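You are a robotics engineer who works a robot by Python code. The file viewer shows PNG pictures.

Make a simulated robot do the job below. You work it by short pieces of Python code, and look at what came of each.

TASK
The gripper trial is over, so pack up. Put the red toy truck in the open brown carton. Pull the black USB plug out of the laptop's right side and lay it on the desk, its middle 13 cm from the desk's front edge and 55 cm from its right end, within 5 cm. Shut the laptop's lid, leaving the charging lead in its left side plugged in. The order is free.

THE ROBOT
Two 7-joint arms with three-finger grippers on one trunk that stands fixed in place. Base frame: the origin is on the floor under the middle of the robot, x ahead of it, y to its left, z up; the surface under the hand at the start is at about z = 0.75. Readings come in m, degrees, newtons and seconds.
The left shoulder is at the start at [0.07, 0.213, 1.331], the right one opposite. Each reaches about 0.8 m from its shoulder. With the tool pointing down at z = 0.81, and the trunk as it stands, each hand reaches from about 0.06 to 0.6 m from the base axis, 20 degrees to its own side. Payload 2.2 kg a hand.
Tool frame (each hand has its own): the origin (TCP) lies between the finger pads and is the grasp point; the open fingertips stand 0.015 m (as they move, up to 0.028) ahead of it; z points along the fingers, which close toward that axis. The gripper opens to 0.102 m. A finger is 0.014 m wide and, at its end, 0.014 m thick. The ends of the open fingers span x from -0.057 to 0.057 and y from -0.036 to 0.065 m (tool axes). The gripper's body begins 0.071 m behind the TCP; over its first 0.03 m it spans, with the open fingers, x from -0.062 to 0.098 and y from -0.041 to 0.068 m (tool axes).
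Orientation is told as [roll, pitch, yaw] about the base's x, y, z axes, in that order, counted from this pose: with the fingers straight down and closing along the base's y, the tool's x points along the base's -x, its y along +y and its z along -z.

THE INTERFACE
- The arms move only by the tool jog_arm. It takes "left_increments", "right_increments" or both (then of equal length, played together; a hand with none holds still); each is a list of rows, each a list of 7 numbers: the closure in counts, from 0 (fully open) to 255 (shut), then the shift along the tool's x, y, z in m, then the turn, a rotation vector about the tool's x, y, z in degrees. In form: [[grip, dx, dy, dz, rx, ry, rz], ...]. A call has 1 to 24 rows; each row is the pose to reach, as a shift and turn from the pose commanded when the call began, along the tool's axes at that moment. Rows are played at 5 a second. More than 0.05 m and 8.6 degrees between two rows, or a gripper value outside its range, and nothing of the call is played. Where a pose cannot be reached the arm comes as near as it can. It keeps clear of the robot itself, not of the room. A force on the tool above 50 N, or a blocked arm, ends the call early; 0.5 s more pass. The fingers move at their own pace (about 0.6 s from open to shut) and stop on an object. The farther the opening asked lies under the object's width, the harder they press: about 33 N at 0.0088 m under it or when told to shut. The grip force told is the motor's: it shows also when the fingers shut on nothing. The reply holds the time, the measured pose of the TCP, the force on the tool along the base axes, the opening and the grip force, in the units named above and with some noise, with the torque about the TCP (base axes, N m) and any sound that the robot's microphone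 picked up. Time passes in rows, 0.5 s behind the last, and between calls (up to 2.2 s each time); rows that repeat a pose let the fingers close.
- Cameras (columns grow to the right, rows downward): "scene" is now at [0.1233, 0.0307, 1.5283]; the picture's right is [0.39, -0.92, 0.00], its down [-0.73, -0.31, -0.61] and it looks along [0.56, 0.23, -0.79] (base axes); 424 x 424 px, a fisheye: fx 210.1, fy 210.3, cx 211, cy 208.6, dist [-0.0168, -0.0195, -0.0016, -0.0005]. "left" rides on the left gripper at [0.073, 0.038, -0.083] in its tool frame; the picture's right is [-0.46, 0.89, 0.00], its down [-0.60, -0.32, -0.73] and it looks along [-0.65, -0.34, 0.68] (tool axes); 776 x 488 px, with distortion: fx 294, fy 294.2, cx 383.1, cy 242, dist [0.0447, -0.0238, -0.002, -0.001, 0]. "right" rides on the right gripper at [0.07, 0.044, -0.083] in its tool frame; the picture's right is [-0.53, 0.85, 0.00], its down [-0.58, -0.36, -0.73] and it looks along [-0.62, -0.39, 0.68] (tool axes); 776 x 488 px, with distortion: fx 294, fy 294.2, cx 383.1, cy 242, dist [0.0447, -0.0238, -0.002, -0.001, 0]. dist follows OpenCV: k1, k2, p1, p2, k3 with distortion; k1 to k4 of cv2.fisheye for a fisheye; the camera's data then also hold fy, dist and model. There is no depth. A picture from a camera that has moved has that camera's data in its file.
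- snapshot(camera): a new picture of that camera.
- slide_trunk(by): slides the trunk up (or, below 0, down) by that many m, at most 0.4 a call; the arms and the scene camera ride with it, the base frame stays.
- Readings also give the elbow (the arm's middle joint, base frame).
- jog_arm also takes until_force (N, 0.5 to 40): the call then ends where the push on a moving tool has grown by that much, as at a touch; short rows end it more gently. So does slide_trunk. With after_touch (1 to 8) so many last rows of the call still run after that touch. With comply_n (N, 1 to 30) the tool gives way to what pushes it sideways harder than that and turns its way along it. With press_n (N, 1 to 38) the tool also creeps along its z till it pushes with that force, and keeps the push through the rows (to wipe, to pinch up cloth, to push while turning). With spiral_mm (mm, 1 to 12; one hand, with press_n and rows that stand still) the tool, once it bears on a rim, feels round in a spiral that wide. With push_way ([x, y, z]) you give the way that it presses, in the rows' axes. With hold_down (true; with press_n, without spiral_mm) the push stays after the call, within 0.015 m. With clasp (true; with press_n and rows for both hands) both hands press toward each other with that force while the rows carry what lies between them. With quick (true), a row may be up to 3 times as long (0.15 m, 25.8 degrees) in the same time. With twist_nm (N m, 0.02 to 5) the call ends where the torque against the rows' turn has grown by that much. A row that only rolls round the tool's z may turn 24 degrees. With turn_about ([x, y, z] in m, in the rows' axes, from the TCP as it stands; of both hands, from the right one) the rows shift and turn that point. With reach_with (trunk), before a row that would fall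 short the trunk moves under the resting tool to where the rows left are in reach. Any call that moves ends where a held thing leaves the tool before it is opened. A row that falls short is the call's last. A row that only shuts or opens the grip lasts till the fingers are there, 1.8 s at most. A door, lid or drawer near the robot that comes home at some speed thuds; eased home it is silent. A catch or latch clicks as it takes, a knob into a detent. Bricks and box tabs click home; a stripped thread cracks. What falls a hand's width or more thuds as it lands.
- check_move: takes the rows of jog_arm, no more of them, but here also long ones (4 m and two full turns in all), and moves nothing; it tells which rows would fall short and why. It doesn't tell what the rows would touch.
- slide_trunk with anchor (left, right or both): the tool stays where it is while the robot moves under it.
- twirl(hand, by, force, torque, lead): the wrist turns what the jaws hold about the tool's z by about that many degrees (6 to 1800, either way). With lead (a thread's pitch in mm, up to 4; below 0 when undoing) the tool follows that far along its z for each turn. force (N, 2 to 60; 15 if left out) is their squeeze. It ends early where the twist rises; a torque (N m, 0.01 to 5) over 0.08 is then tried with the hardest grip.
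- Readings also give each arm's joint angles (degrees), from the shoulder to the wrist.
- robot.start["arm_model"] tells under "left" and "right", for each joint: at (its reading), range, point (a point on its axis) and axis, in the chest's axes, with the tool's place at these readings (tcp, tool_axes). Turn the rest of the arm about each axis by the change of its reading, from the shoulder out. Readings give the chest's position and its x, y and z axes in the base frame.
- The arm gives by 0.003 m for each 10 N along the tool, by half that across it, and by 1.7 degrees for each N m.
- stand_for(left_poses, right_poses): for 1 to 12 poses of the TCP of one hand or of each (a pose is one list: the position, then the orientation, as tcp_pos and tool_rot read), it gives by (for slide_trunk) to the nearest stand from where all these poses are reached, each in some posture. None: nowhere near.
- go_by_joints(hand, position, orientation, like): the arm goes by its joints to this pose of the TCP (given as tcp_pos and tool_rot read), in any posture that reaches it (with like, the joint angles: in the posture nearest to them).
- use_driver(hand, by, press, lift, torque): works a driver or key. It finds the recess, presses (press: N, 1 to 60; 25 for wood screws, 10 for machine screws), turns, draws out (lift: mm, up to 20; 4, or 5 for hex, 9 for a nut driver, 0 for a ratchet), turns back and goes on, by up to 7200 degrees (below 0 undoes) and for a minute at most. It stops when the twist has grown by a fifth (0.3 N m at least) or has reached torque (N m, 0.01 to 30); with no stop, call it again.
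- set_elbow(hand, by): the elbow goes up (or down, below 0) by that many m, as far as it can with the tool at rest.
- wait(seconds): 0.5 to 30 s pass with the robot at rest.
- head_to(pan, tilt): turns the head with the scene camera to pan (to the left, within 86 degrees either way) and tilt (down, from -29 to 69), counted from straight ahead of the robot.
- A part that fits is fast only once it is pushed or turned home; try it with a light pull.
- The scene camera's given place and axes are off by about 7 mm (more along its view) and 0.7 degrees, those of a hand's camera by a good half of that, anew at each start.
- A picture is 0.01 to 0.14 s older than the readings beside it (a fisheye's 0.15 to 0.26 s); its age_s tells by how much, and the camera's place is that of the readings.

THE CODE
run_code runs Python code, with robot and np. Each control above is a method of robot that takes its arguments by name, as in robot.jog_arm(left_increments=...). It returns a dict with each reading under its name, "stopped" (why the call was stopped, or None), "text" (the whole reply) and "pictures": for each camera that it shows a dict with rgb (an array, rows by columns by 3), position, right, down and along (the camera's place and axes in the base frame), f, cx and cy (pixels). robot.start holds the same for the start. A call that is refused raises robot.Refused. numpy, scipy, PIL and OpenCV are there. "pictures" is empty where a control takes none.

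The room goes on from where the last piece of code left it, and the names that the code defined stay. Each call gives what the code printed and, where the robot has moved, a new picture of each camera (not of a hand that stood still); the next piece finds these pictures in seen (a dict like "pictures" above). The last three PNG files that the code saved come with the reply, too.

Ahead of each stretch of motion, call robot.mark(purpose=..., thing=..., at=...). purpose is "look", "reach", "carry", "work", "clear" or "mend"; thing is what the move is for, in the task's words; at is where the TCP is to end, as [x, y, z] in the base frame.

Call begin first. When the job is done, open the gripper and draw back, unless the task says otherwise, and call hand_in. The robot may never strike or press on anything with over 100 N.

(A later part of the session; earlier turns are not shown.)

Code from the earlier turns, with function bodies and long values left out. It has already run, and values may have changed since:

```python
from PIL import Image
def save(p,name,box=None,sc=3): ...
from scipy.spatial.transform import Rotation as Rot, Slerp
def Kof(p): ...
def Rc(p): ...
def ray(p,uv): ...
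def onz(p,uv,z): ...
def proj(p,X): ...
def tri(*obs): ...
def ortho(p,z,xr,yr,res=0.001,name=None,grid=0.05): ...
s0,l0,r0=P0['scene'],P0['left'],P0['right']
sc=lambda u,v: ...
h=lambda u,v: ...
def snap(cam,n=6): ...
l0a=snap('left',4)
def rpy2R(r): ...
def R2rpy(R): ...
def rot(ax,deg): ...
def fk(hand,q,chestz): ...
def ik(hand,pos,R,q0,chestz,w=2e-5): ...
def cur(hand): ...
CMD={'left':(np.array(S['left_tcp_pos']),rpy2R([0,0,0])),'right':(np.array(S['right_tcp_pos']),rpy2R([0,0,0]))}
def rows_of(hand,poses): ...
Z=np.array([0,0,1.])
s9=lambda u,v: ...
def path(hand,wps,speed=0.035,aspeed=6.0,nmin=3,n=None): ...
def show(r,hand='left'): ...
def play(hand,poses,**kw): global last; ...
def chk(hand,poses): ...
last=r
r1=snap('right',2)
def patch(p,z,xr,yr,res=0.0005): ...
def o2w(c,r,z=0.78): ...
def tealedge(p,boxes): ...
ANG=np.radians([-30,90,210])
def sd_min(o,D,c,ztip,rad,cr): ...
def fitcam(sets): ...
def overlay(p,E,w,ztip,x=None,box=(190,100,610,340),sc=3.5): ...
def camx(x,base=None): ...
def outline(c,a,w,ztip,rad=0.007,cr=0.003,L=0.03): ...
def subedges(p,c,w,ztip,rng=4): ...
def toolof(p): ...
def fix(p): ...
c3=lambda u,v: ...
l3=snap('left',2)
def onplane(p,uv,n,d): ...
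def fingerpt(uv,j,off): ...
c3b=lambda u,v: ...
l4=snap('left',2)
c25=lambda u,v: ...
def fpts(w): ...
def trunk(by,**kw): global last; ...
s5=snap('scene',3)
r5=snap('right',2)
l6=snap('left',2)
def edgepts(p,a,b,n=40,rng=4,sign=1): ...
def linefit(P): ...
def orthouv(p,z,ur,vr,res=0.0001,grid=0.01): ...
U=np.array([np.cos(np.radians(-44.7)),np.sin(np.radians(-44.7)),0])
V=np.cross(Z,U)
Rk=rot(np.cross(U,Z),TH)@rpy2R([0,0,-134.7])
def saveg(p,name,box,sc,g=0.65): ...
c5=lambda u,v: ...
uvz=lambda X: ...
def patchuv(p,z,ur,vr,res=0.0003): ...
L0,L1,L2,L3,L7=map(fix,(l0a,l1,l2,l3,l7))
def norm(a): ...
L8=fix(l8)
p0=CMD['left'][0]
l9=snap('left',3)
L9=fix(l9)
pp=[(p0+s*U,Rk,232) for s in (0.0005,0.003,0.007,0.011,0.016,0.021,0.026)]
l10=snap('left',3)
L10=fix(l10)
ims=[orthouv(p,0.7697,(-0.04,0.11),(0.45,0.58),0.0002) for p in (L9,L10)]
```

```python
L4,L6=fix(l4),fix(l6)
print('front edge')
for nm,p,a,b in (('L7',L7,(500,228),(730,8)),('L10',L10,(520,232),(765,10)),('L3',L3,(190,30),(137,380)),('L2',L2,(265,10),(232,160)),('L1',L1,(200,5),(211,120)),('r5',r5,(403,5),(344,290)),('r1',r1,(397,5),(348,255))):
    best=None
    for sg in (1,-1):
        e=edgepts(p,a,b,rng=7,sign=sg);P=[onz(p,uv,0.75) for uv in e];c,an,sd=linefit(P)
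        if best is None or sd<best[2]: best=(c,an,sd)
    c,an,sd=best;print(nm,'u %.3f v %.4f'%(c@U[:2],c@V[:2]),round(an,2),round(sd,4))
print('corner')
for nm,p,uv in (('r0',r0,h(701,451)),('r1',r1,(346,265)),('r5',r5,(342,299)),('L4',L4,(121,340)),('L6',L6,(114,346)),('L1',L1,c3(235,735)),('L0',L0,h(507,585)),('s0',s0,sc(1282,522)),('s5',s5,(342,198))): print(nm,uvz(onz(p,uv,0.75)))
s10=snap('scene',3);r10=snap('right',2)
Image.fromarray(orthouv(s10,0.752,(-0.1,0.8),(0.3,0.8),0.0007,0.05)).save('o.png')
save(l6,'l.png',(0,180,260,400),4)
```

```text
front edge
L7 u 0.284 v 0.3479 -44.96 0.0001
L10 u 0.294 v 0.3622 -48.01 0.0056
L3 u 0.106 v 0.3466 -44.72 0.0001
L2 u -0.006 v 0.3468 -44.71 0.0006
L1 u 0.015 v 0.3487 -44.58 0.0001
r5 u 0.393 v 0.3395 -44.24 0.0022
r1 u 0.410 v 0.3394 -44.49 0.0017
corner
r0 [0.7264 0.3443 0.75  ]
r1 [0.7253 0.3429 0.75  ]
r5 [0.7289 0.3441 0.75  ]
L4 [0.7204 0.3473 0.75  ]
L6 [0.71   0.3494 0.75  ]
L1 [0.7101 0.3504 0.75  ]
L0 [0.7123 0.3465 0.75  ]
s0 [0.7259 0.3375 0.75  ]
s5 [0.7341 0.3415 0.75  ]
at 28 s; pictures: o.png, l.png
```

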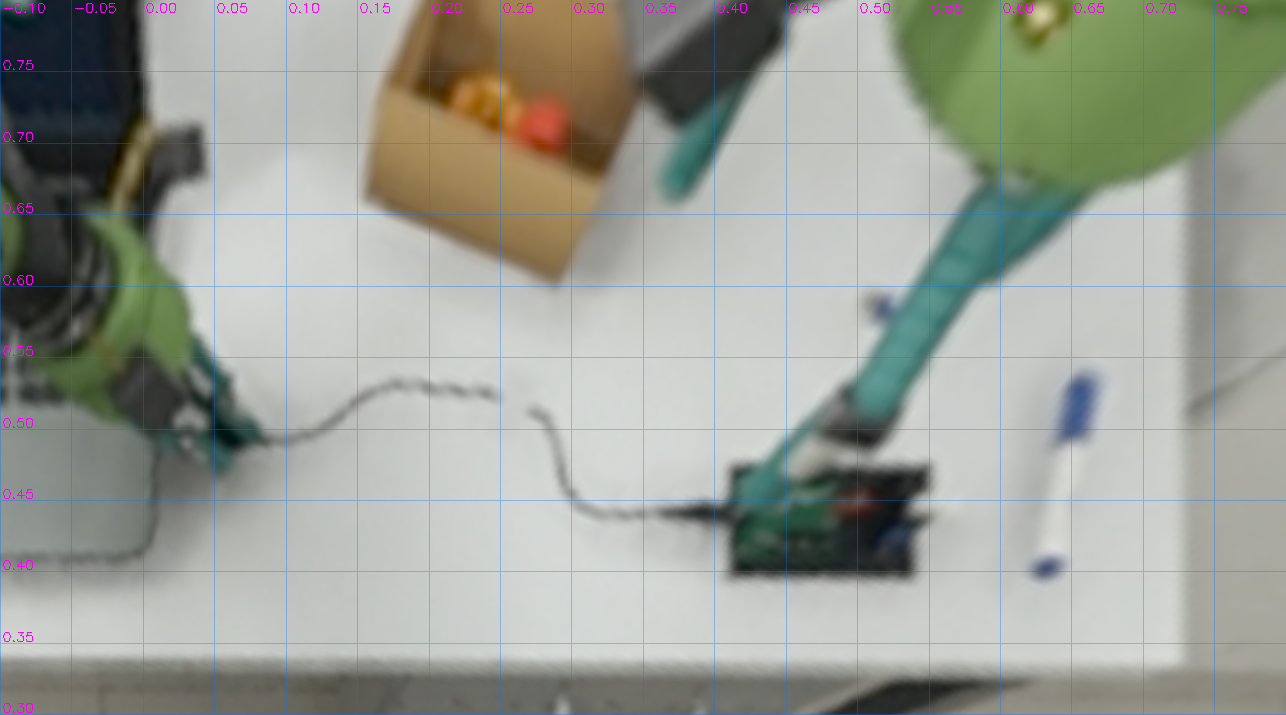

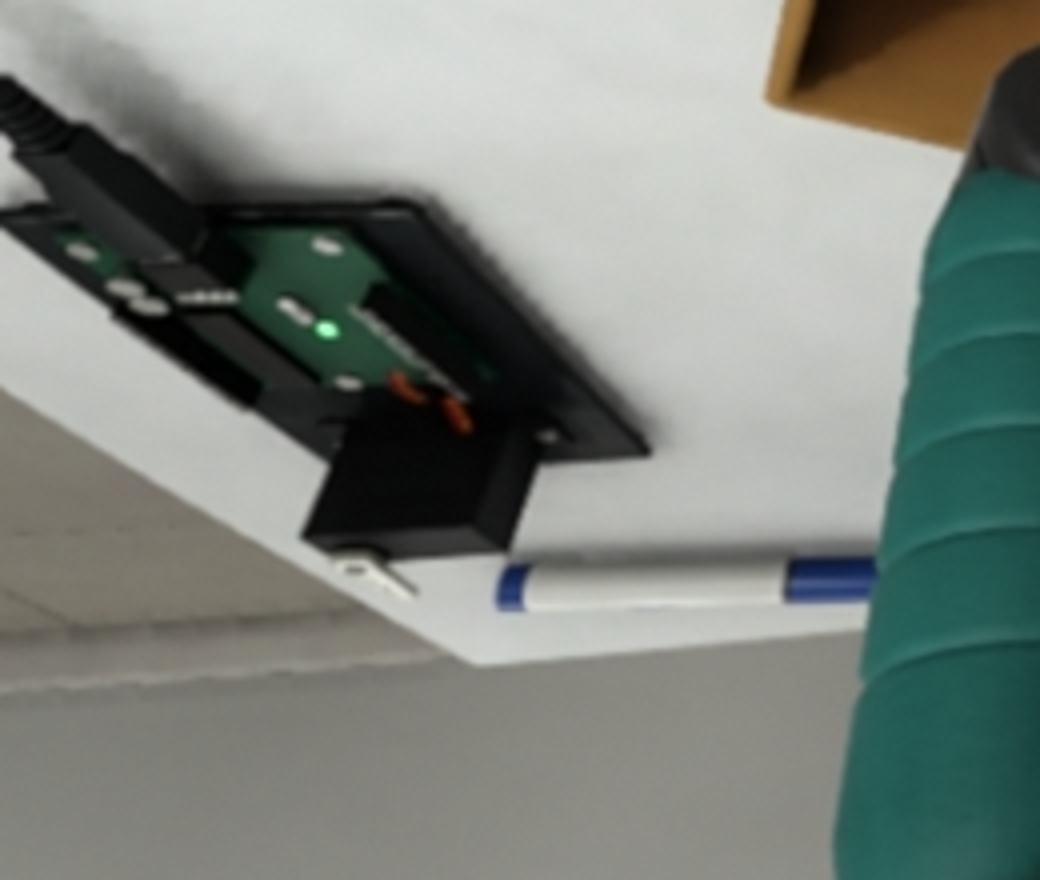

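```python
p0=CMD['left'][0];pe=p0+0.109*U-0.0105*V
robot.mark(purpose='carry',thing='black USB plug',at=(pe-0.002*Z).tolist())
pp=path('left',[(p0+0.03*U-0.003*V+0.014*Z,Rk,232),(p0+0.085*U-0.009*V+0.014*Z,Rk,232),(pe+0.002*Z,Rk,232)],speed=0.018)
r=chk('left',pp)
if 'every row' in r['text']:
    r=play('left',pp)
    if not r['stopped']: play('left',[(pe+dz*Z,Rk,232) for dz in (0,-0.002,-0.004)],until_force=2)
l11=snap('left',3);L11=fix(l11);print(uvz(toolof(l11)[0]))
saveg(l11,'l.png',(260,60,520,290),5)
s11=snap('scene',3)
Image.fromarray(orthouv(s11,0.752,(-0.1,0.8),(0.3,0.8),0.0007,0.05)).save('o.png')
```

```text
check: every row is in reach
t 30.2 stopped None
{'tcp_pos': [0.4539, 0.2204, 0.7844], 'tool_rot': [34.0, 0.0, -134.7], 'force': [-0.4, -0.1, -0.1], 'ft_torque': [0.0, -0.01, -0.04], 'width': 0.0159, 'gripper_force': 33.2, 'joint angles': [30.0, 61.8, -62.0, 107.0, 58.1, -38.6, -91.9], 'elbow': [0.1664, 0.4658, 1.0583]} chest [0.0003, 0.0004, 1.1967]
left joints allow a turn about the tool's z of [160.0, -330.0]
t 31.6 stopped stopped in row 3 (left hand): the force on the tool changed by as much as was asked; the commanded pose now lies on the row's line, as far along as the tool got
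{'tcp_pos': [0.4547, 0.2209, 0.781], 'tool_rot': [34.0, 0.0, -134.7], 'force': [1.0, -0.3, 0.7], 'ft_torque': [-0.01, 0.02, 0.02], 'width': 0.0159, 'gripper_force': 32.9, 'joint angles': [29.8, 61.5, -62.2, 106.4, 58.0, -38.1, -92.2], 'elbow': [0.1646, 0.4653, 1.0586]} chest [0.0003, 0.0003, 1.1967]
left joints allow a turn about the tool's z of [160.0, -330.0]
stopped in row 3 (left hand) the force on the tool changed by as much as was asked; the commanded pose now lies on the row's line, as far along as the tool got
[0.1669 0.4768 0.7794]
at 32 s; pictures: scene, left, l.png, o.png
```

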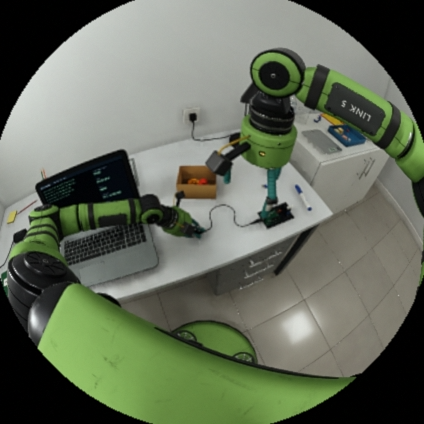

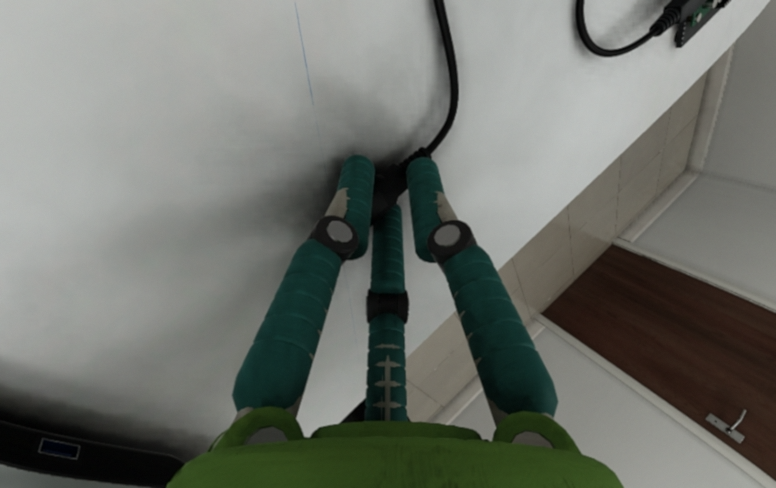

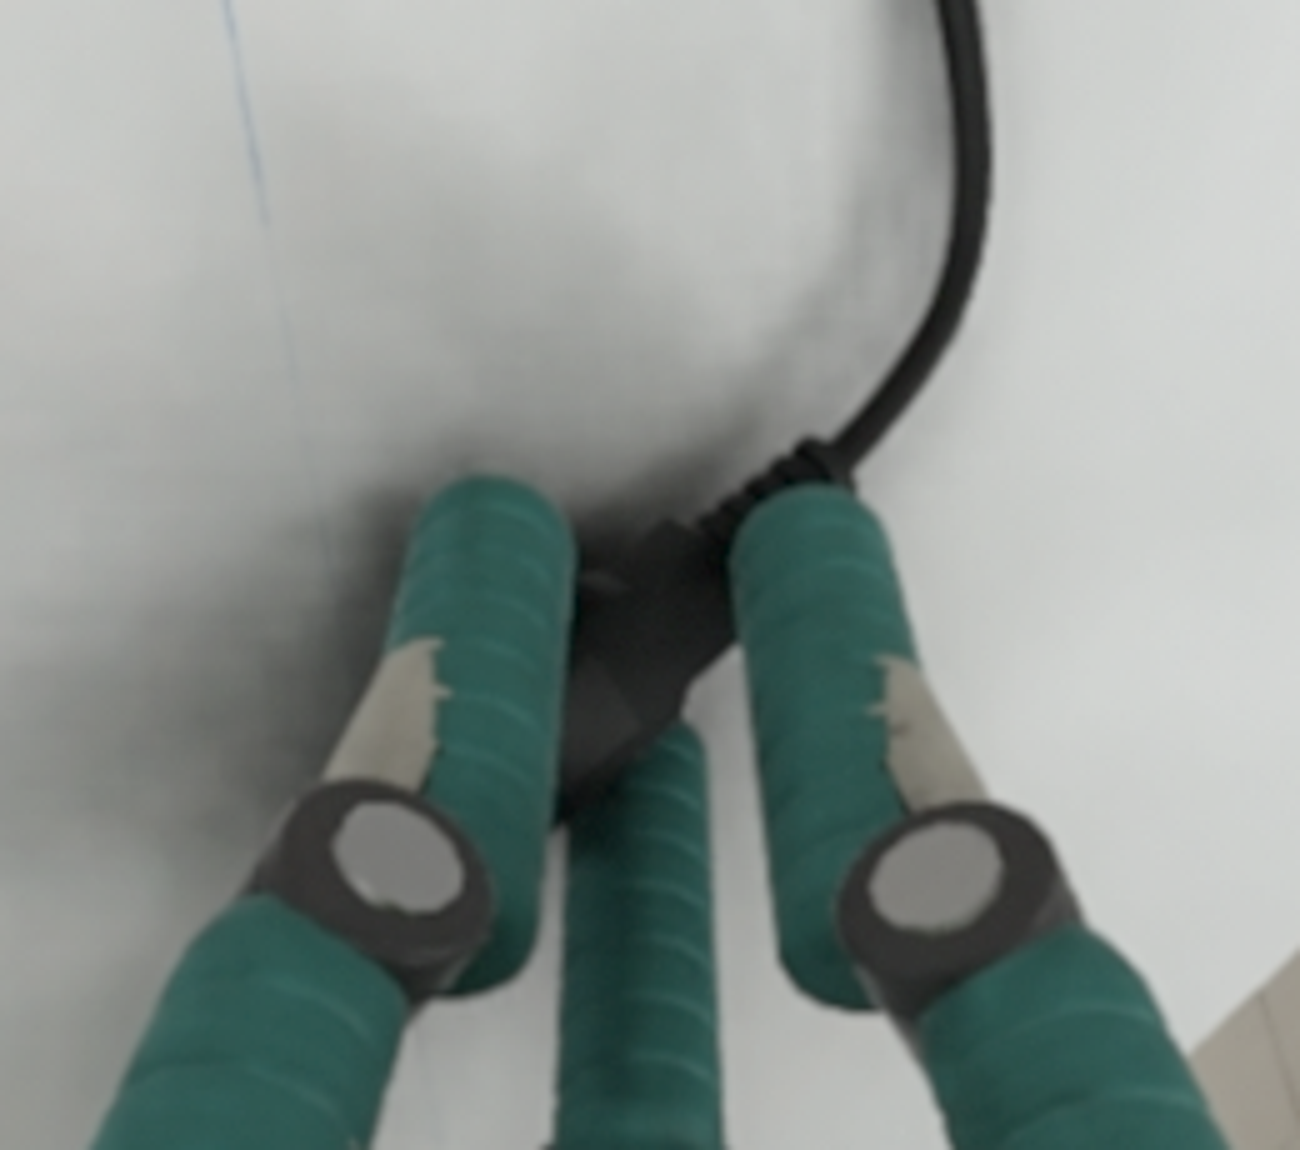

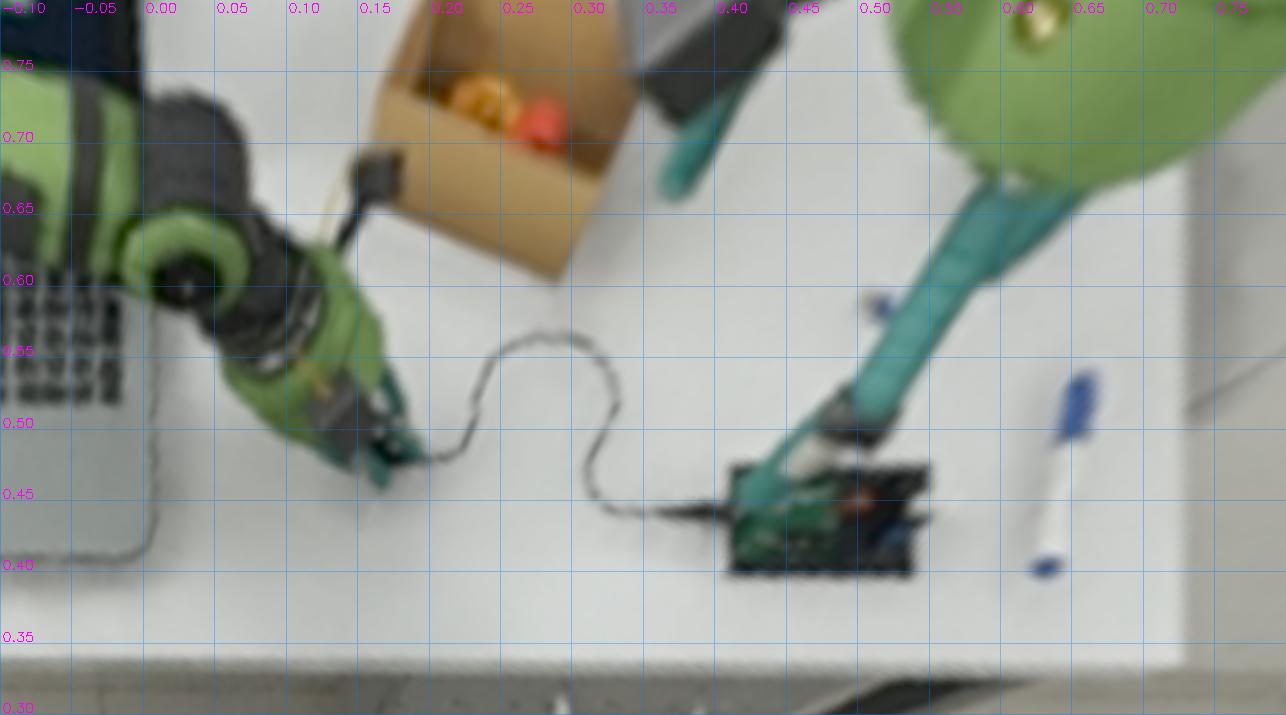

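```python
p0=CMD['left'][0];CMD['left']=(p0,Rk)
up=p0+0.05*Z-0.012*U
robot.mark(purpose='clear',thing='black USB plug',at=up.tolist())
pp=[(p0+0.0004*Z,Rk,200),(p0+0.0014*Z,Rk,186),(p0+0.003*Z,Rk,180),(p0+0.012*Z-0.001*U,Rk,174),(p0+0.032*Z-0.006*U,Rk,170),(up,Rk,170)]
play('left',pp)
l12=snap('left',3);L12=fix(l12);s12=snap('scene',4)
Image.fromarray(orthouv(L12,0.755,(0.08,0.3),(0.33,0.56),0.0003,0.02)).save('l.png')
Image.fromarray(orthouv(s12,0.752,(-0.1,0.8),(0.3,0.8),0.0007,0.05)).save('o.png')
saveg(s12,'s.png',(0,125,200,305),7,0.8)
```

```text
t 33.7 stopped None
{'tcp_pos': [0.4467, 0.2299, 0.83], 'tool_rot': [34.0, 0.0, -134.7], 'force': [-0.6, 0.2, -0.3], 'ft_torque': [0.03, 0.03, -0.01], 'width': 0.0324, 'gripper_force': 0.0, 'joint angles': [32.0, 67.8, -59.8, 114.7, 61.5, -42.1, -90.0], 'elbow': [0.1526, 0.4842, 1.0873]} chest [0.0007, -0.0011, 1.1953]
left joints allow a turn about the tool's z of [90.0, -330.0]
at 34 s; pictures: scene, left, l.png, o.png, s.png
```

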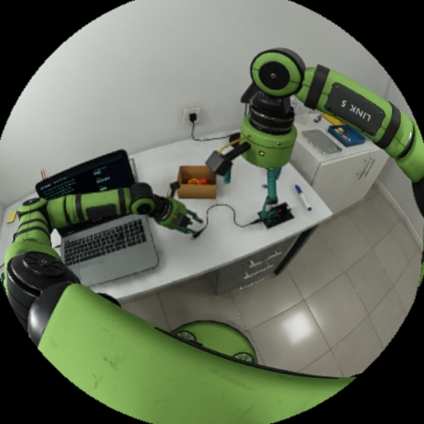

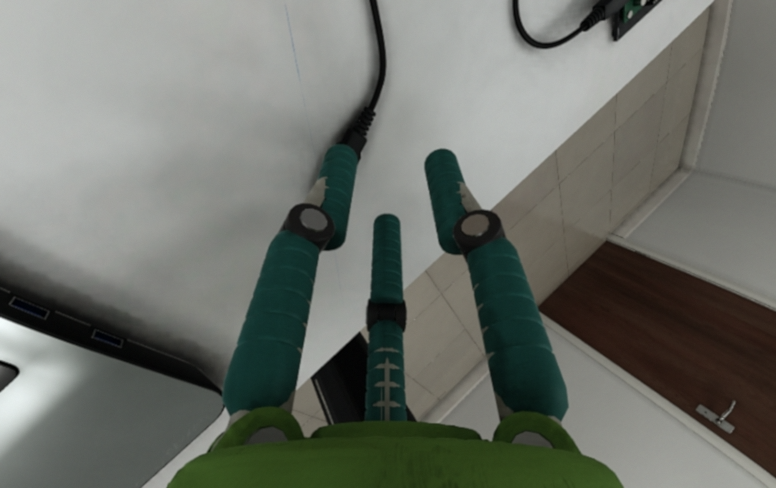

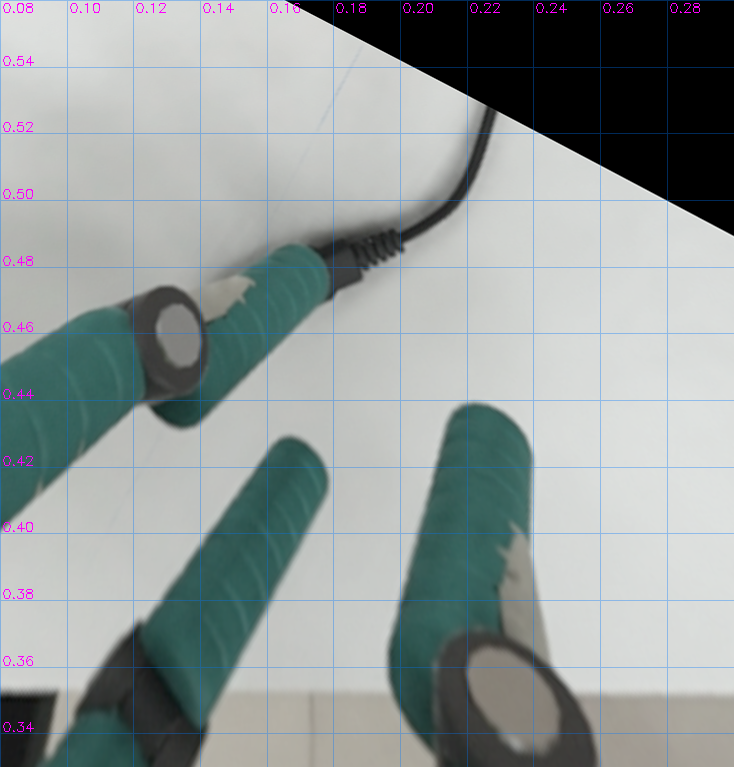

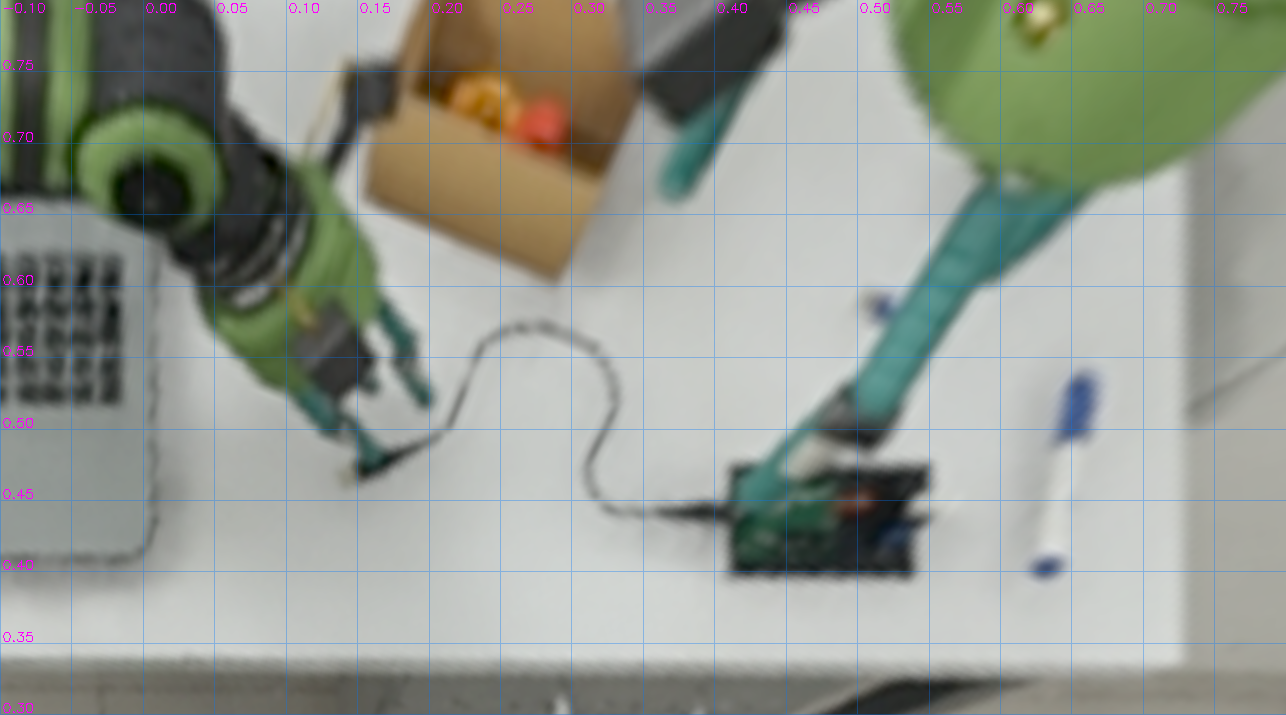

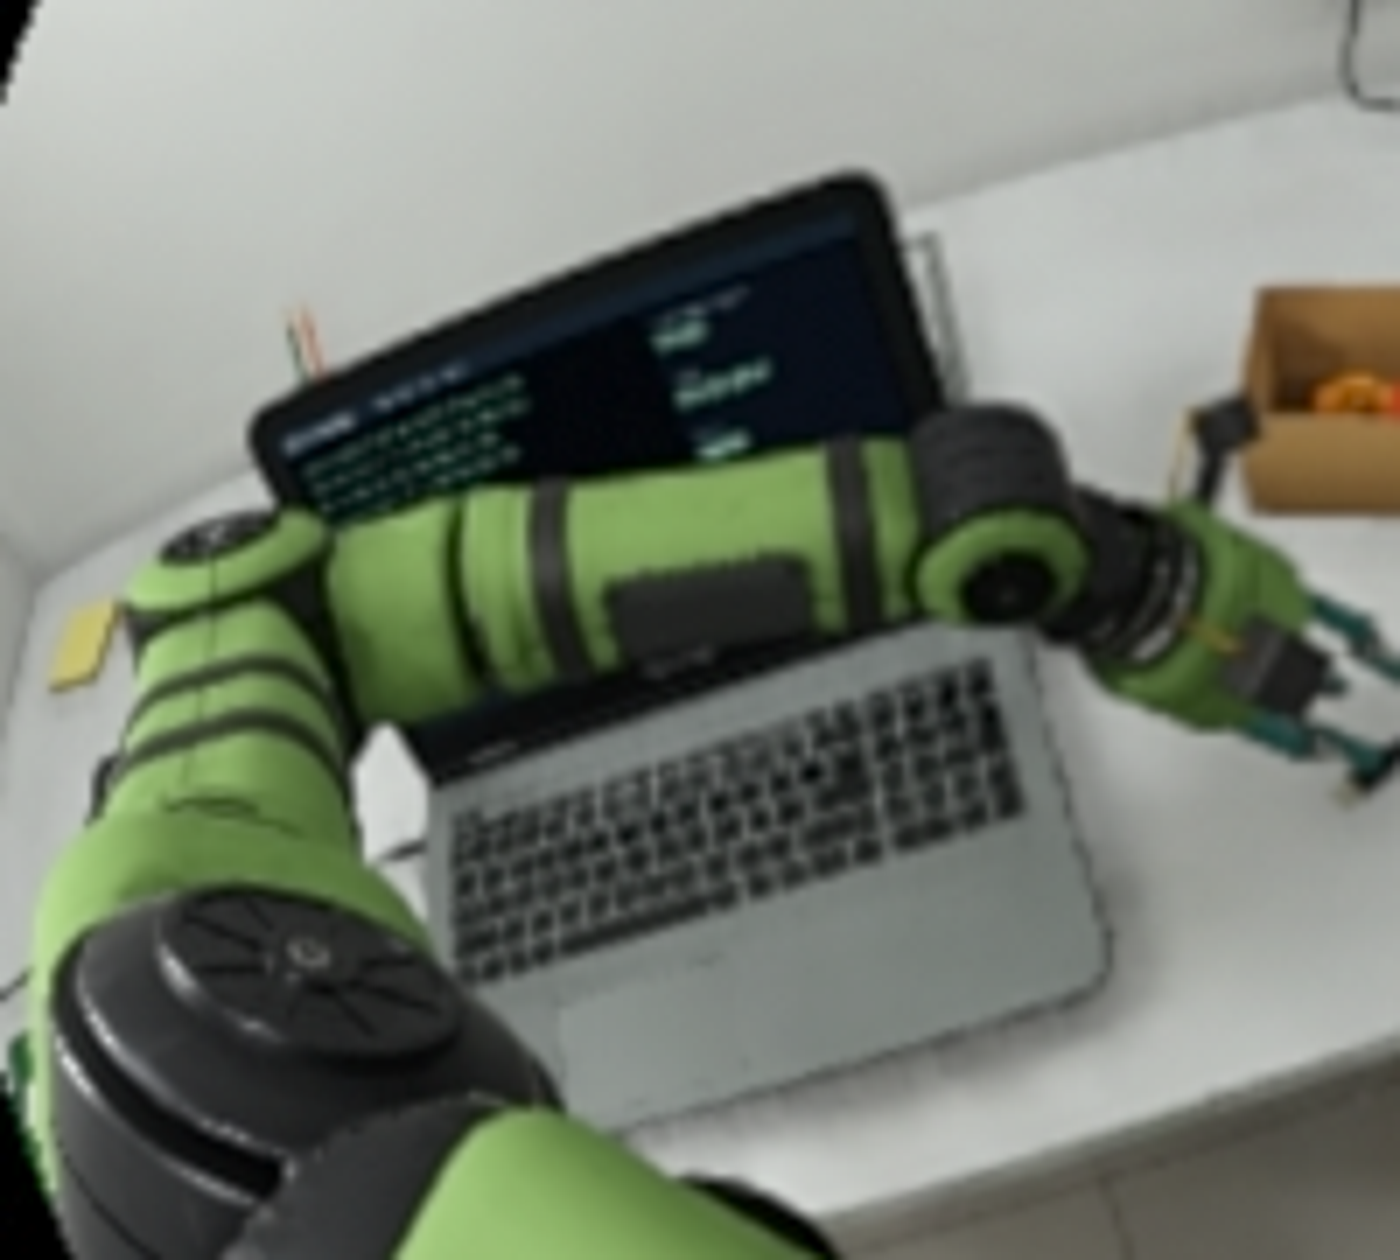

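```python
for nm,p,uvs in (('L0',L0,[h(882,210),h(950,303),h(1030,403),h(1052,414)]),('L1',L1,[c3(882,188),c3(1050,420),c3(1228,668)]),('L2',L2,[(608,415),(652,486)]),('L3',L3,[(563,333),(600,400),(650,486)])):
    print(nm,[uvz(onplane(p,uv,U,0.018)) for uv in uvs])
# top edge: rays seen in the (v,z) plane
def vzline(p,uv):
    o=uvz(p['position']);d=uvz(ray(p,uv));return [round(o[1]+d[1]*(z-o[2])/d[2],4) for z in (1.0,1.01,1.02)],round(o[0]+d[0]*(1.01-o[2])/d[2],3)
print('top L0',vzline(L0,h(1180,295)),vzline(L0,h(1300,160)),vzline(L0,h(1430,10)))
print('top L1',vzline(L1,(690,238)),vzline(L1,(770,188)))
s7c=lambda u,v:((u+.5)/7-.5,(v+.5)/7-.5+125)
s6c=lambda u,v:((u+.5)/6-.5,(v+.5)/6-.5+110)
print('top s12',vzline(s12,s7c(560,272)),vzline(s12,s7c(820,177)),vzline(s12,s7c(300,388)))
print('top s5',vzline(s5,s6c(420,190)),vzline(s5,s6c(660,98)))
print('front edge of base',uvz(onz(L2,c3(560,65),0.768)),uvz(onz(L3,c3b(600,135),0.768)))
print('hinge line',uvz(onz(L3,(660,280),0.769)),uvz(onz(L3,(770,222),0.769)),uvz(onz(L1,c3(930,50),0.769)))
print('left side',uvz(onz(s12,s7c(432,790),0.769)),'right',uvz(onz(s12,s7c(1070,800),0.769)))
print('pencils',tri((s0,sc(220,350)),(s5,s6c(212,268))))
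print('wall',uvz(onz(L0,h(1100,470),0.75)))
saveg(l0a,'l.png',(400,0,776,240),3.5,0.5)
saveg(l3,'o.png',(520,180,776,488),3.5,0.5)
```

```text
L0 [array([0.018 , 0.6523, 0.7579]), array([0.018 , 0.6864, 0.8857]), array([0.018 , 0.7174, 0.9828]), array([0.018 , 0.7305, 0.9883])]
L1 [array([0.018 , 0.6512, 0.7697]), array([0.018 , 0.6926, 0.9003]), array([0.018 , 0.7196, 0.9909])]
L2 [array([0.018 , 0.6561, 0.8931]), array([0.018 , 0.6732, 0.9348])]
L3 [array([0.018 , 0.6501, 0.7687]), array([0.018 , 0.6614, 0.8188]), array([0.018 , 0.679 , 0.8694])]
top L0 ([np.float64(0.7313), np.float64(0.7225), np.float64(0.7136)], np.float64(-0.072)) ([np.float64(0.731), np.float64(0.7221), np.float64(0.7133)], np.float64(-0.131)) ([np.float64(0.7318), np.float64(0.7229), np.float64(0.7141)], np.float64(-0.181))
top L1 ([np.float64(0.708), np.float64(0.6908), np.float64(0.6736)], np.float64(-0.089)) ([np.float64(0.7118), np.float64(0.6943), np.float64(0.6767)], np.float64(-0.124))
top s12 ([np.float64(0.7465), np.float64(0.7303), np.float64(0.714)], np.float64(-0.161)) ([np.float64(0.7449), np.float64(0.7287), np.float64(0.7125)], np.float64(-0.018)) ([np.float64(0.7478), np.float64(0.7315), np.float64(0.7153)], np.float64(-0.332))
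top s5 ([np.float64(0.7545), np.float64(0.7328), np.float64(0.7111)], np.float64(-0.161)) ([np.float64(0.7521), np.float64(0.7305), np.float64(0.7089)], np.float64(-0.016))
front edge of base [-0.0343  0.4047  0.768 ] [-0.0623  0.405   0.768 ]
hinge line [-0.0625  0.6318  0.769 ] [-0.1203  0.625   0.769 ] [-0.0397  0.6418  0.769 ]
left side [-0.3794  0.6483  0.769 ] right [0.0105 0.5047 0.769 ]
pencils (array([0.3704, 1.0144, 0.9161]), [0.0003, 0.0003])
wall [0.226  1.0428 0.75  ]
at 34 s; pictures: l.png, o.png
```

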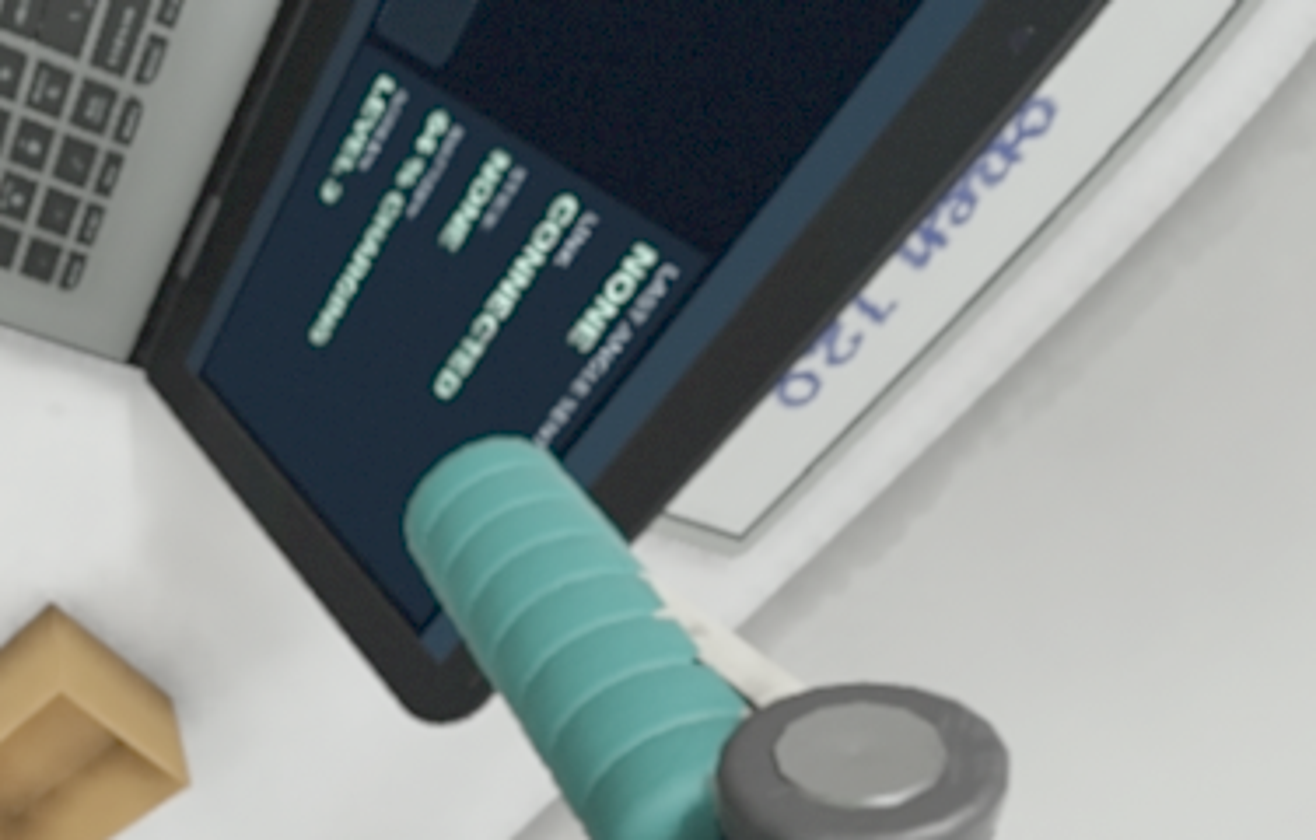

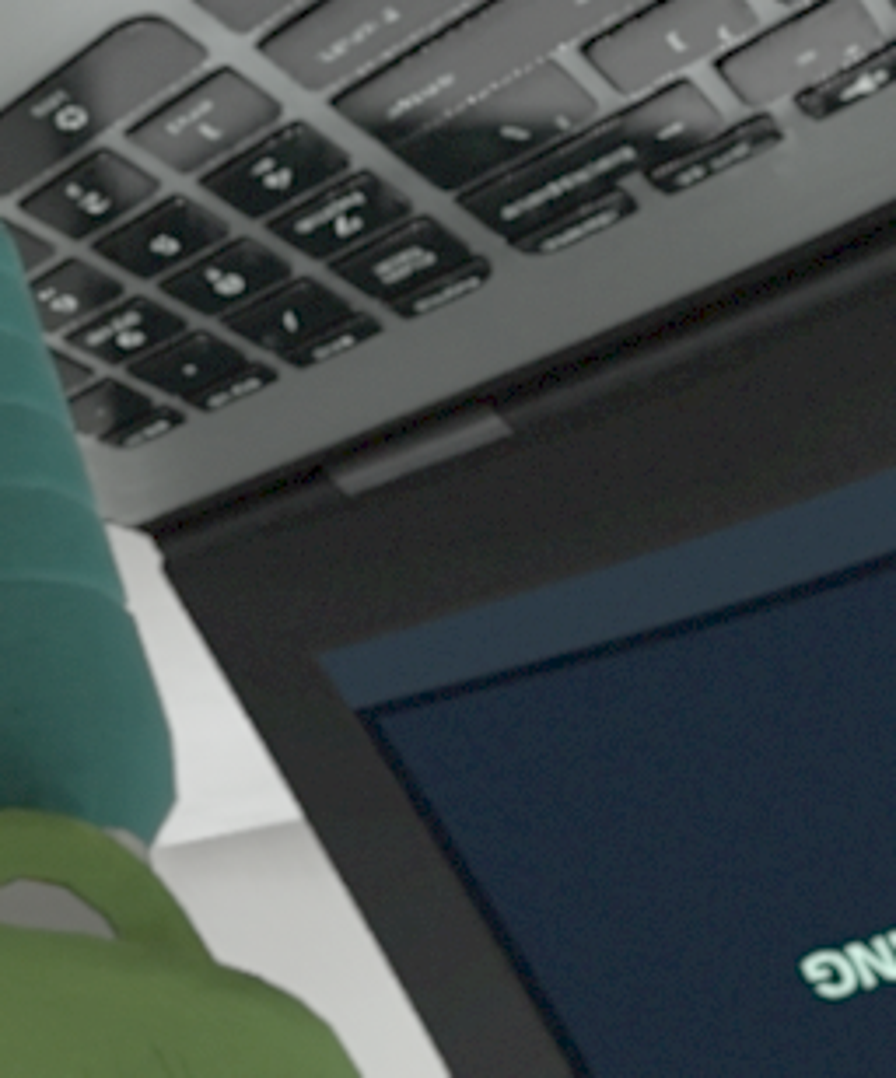

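```python
W=lambda u,v,z:u*U+v*V+z*Z
Rl=lambda t:rot(np.cross(V,Z),t)@rpy2R([0,0,-104.7])
G=215;uL=-0.15;Hv,Hz=0.648,0.773;rho=0.215
er3=np.array([np.cos(ANG[2]),np.sin(ANG[2]),0]);corner=er3*(0.0142+0.0035)+np.array([0,0,0.0248])
def lidpose(phi,extra=0):
    f=np.radians(phi);R=Rl(10*np.clip((phi-10)/100,0,1))
    c=W(uL,Hv,Hz)+rho*(-np.cos(f)*V+np.sin(f)*Z)+(0.004+0.0035+extra)*(np.sin(f)*V+np.cos(f)*Z)
    return c-R@corner,R,G
st=lidpose(114);print(uvz(st[0]))
sl=Slerp([0,1],Rot.from_matrix(np.array([Rk,st[1]])))
sv=uvz(st[0])[1]
pa=path('left',[(W(0.095,0.525,0.96),sl(0.35).as_matrix(),185),(W(-0.05,0.665,1.068),sl(0.8).as_matrix(),205),(W(-0.135,sv-0.008,1.058),st[1],G),st],speed=0.037)
def liddist(P):
    f=np.radians(107);q=uvz(P)-[0,Hv,Hz];a=-np.cos(f)*q[1]+np.sin(f)*q[2];n=np.sin(f)*q[1]+np.cos(f)*q[2]
    return np.linalg.norm([max(q[0]-0.02,-0.375-q[0],0),max(a-0.247,-a,0),max(n-0.01,-0.002-n,0)])
arc=[lidpose(a) for a in (112,109,105.5,101,95,88,81,74,67,60,53,46,39,32,25,19,14,10,7,5)]
q=np.array(last['left_joint angles'])
for i,(p,R,g) in enumerate(pa+arc):
    q,e=ik('left',p,R,q,1.196);J=fk('left',q,1.196)[2]
    dm=min(liddist(p+R@x)-r_ for x,r_ in fpts(0.0324-(g-170)*0.00042)+[(np.array([0.08,0.042,-0.09]),0.025)])
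    da=min(liddist(J[3]*(1-t)+J[5]*t)-0.055 for t in np.linspace(0,1,9))
    print(uvz(p),q.round(),round(e,4),(round(dm,3),round(da,3)) if i<len(pa) else '',uvz(J[3]))
print(len(pa));chk('left',pa);chk('left',pa[1::2]+arc[1::2])
```

```text
[-0.15    0.7554  0.9939]
[0.152  0.4794 0.8429] [ 33.  69. -59. 117.  62. -44. -88.] 0.0 (np.float64(0.151), np.float64(0.179)) [-0.2335  0.4531  1.0958]
[0.1438 0.4851 0.8662] [ 35.  72. -58. 120.  64. -48. -86.] 0.0 (np.float64(0.148), np.float64(0.185)) [-0.2395  0.4549  1.1096]
[0.132  0.4939 0.8949] [ 38.  75. -56. 122.  68. -53. -84.] 0.0 (np.float64(0.142), np.float64(0.19)) [-0.2468  0.4559  1.1263]
[0.1191 0.5041 0.9214] [ 41.  78. -53. 124.  72. -58. -83.] 0.0 (np.float64(0.134), np.float64(0.195)) [-0.2534  0.4557  1.1411]
[0.1054 0.5157 0.945 ] [ 44.  80. -51. 124.  76. -63. -83.] 0.0 (np.float64(0.124), np.float64(0.2)) [-0.2591  0.4545  1.1535]
[0.091  0.5287 0.9652] [ 46.  82. -50. 123.  79. -68. -83.] 0.0 (np.float64(0.114), np.float64(0.205)) [-0.264   0.4529  1.1634]
[0.0748 0.5438 0.9851] [ 48.  83. -48. 121.  83. -72. -85.] 0.0 (np.float64(0.107), np.float64(0.209)) [-0.2694  0.4503  1.1728]
[0.0568 0.5611 1.0051] [ 50.  85. -46. 119.  86. -76. -87.] 0.0 (np.float64(0.104), np.float64(0.214)) [-0.274   0.4477  1.1807]
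[0.0373 0.5799 1.0241] [ 52.  86. -44. 115.  88. -81. -90.] 0.0 (np.float64(0.107), np.float64(0.219)) [-0.2772  0.4457  1.1865]
[0.0168 0.5999 1.0409] [ 54.  86. -43. 111.  89. -85. -93.] 0.0 (np.float64(0.093), np.float64(0.224)) [-0.2786  0.4449  1.1899]
[-0.0044  0.6206  1.0546] [ 56.  86. -42. 106.  89. -90. -96.] 0.0 (np.float64(0.078), np.float64(0.228)) [-0.278   0.4453  1.1914]
[-0.0257  0.6414  1.0639] [ 58.  85. -41. 100.  88. -94. -99.] 0.0 (np.float64(0.062), np.float64(0.229)) [-0.2757  0.4469  1.1913]
[-0.0469  0.662   1.0679] [  59.   85.  -41.   95.   85.  -97. -103.] 0.0 (np.float64(0.048), np.float64(0.225)) [-0.2725  0.4492  1.1901]
[-0.0701  0.6847  1.0675] [  60.   84.  -41.   89.   83.  -98. -107.] 0.0 (np.float64(0.033), np.float64(0.217)) [-0.2686  0.4518  1.1884]
[-0.0964  0.7105  1.0657] [  62.   82.  -41.   80.   79. -100. -113.] 0.0 (np.float64(0.026), np.float64(0.208)) [-0.2613  0.4565  1.1855]
[-0.12    0.7335  1.0625] [  64.   79.  -42.   72.   74. -101. -119.] 0.0 (np.float64(0.02), np.float64(0.198)) [-0.2511  0.4625  1.1827]
[-0.135   0.7474  1.058 ] [  66.   77.  -42.   67.   70. -101. -122.] 0.0 (np.float64(0.02), np.float64(0.191)) [-0.2426  0.4672  1.181 ]
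[-0.1437  0.7536  1.0377] [  63.   78.  -43.   65.   71.  -97. -123.] 0.0 (np.float64(0.008), np.float64(0.175)) [-0.2453  0.4655  1.1777]
[-0.1487  0.7557  1.0092] [  59.   79.  -44.   65.   74.  -92. -123.] 0.0 (np.float64(0.005), np.float64(0.151)) [-0.2506  0.4622  1.1733]
[-0.15    0.7554  0.9939] [  56.   80.  -45.   65.   75.  -89. -123.] 0.0 (np.float64(-0.002), np.float64(0.138)) [-0.2533  0.4604  1.1711]
[-0.15    0.7486  0.997 ] [  55.   81.  -45.   68.   77.  -89. -121.] 0.0  [-0.2603  0.4564  1.1749]
[-0.15    0.7383  1.0013] [  54.   84.  -45.   72.   79.  -88. -119.] 0.0  [-0.2699  0.4506  1.181 ]
[-0.15    0.726   1.0056] [  53.   86.  -46.   76.   81.  -88. -117.] 0.0  [-0.2795  0.4441  1.1882]
[-0.15    0.7099  1.0099] [  52.   90.  -47.   81.   84.  -87. -114.] 0.0  [-0.2908  0.4354  1.1981]
[-0.15    0.688   1.0137] [  51.   94.  -49.   87.   87.  -86. -111.] 0.0  [-0.3042  0.4234  1.2114]
[-0.15    0.6622  1.0151] [  51.   99.  -51.   94.   90.  -84. -107.] 0.0  [-0.3174  0.4089  1.2261]
[-0.15    0.6363  1.0133] [  51.  103.  -54.  101.   93.  -81. -104.] 0.0  [-0.3282  0.3945  1.2392]
[-0.15    0.6108  1.0084] [  51.  107.  -57.  107.   94.  -79. -101.] 0.0  [-0.3369  0.3808  1.2502]
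[-0.15    0.586   1.0003] [ 51. 111. -59. 113.  95. -76. -99.] 0.0  [-0.3437  0.3683  1.2593]
[-0.15    0.5625  0.9892] [ 51. 113. -62. 118.  95. -73. -96.] 0.0  [-0.3487  0.3577  1.2664]
[-0.15    0.5404  0.9753] [ 51. 115. -66. 123.  93. -69. -93.] 0.0  [-0.3521  0.3497  1.2717]
[-0.15    0.5202  0.9587] [ 50. 117. -69. 127.  91. -66. -91.] 0.0  [-0.3538  0.345   1.2748]
[-0.15    0.5021  0.9398] [ 49. 117. -73. 130.  88. -62. -88.] 0.0  [-0.3541  0.3442  1.2757]
[-0.15    0.4864  0.9188] [ 48. 116. -77. 132.  84. -59. -85.] 0.0  [-0.3528  0.3473  1.2738]
[-0.15    0.4734  0.8959] [ 47. 115. -81. 133.  80. -55. -82.] 0.0  [-0.3502  0.3543  1.2686]
[-0.15    0.4645  0.8752] [ 45. 113. -84. 133.  76. -53. -79.] 0.0  [-0.347   0.3626  1.2614]
[-0.15    0.4587  0.8572] [ 44. 110. -87. 132.  72. -51. -76.] 0.0  [-0.3435  0.3707  1.2535]
[-0.15    0.4553  0.8425] [ 44. 108. -88. 131.  70. -49. -75.] 0.0  [-0.3402  0.3776  1.2461]
[-0.15    0.4532  0.8314] [ 43. 107. -90. 130.  68. -48. -73.] 0.0  [-0.3376  0.3826  1.2403]
[-0.15    0.4522  0.824 ] [ 43. 106. -91. 129.  66. -47. -72.] 0.0  [-0.3357  0.3859  1.2362]
20
check: every row is in reach
check: every row is in reach
at 34 s; pictures: scene
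```

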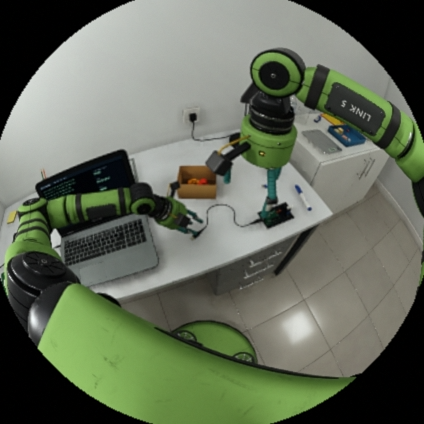

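```python
st=(W(uL,0.768,1.005),st[1],G)
pa=path('left',[(W(0.095,0.525,0.96),sl(0.35).as_matrix(),185),(W(-0.05,0.67,1.07),sl(0.8).as_matrix(),205),(W(-0.135,0.76,1.06),st[1],G),st],speed=0.04)
print(len(pa),[round(float(min(liddist(p+R@x)-r_ for x,r_ in fpts(0.0324-(g-170)*0.00042))),3) for p,R,g in pa])
r=chk('left',pa)
robot.mark(purpose='reach',thing="laptop's lid",at=st[0].tolist())
if 'every row' in r['text']: play('left',pa)
l13=snap('left',3);L13=fix(l13);s13=snap('scene',4)
saveg(s13,'s.png',(0,100,300,320),4.5,0.8)
saveg(l13,'l.png',None,1.8,0.7)
```

```text
18 [0.18, 0.179, 0.174, 0.167, 0.158, 0.143, 0.125, 0.108, 0.092, 0.075, 0.057, 0.042, 0.029, 0.024, 0.026, 0.024, 0.019, 0.014]
check: every row is in reach
t 37.9 stopped None
{'tcp_pos': [0.4353, 0.6502, 1.0034], 'tool_rot': [4.7, 8.5, -104.5], 'force': [-0.6, -0.4, 0.3], 'ft_torque': [0.0, -0.05, 0.03], 'width': 0.0153, 'gripper_force': 0.1, 'joint angles': [58.7, 74.6, -40.2, 58.5, 68.7, -93.2, -126.8], 'elbow': [0.165, 0.4995, 1.1673]} chest [0.001, -0.0013, 1.1953]
left joints allow a turn about the tool's z of [40.0, -300.0]
at 38 s; pictures: scene, left, s.png, l.png
```

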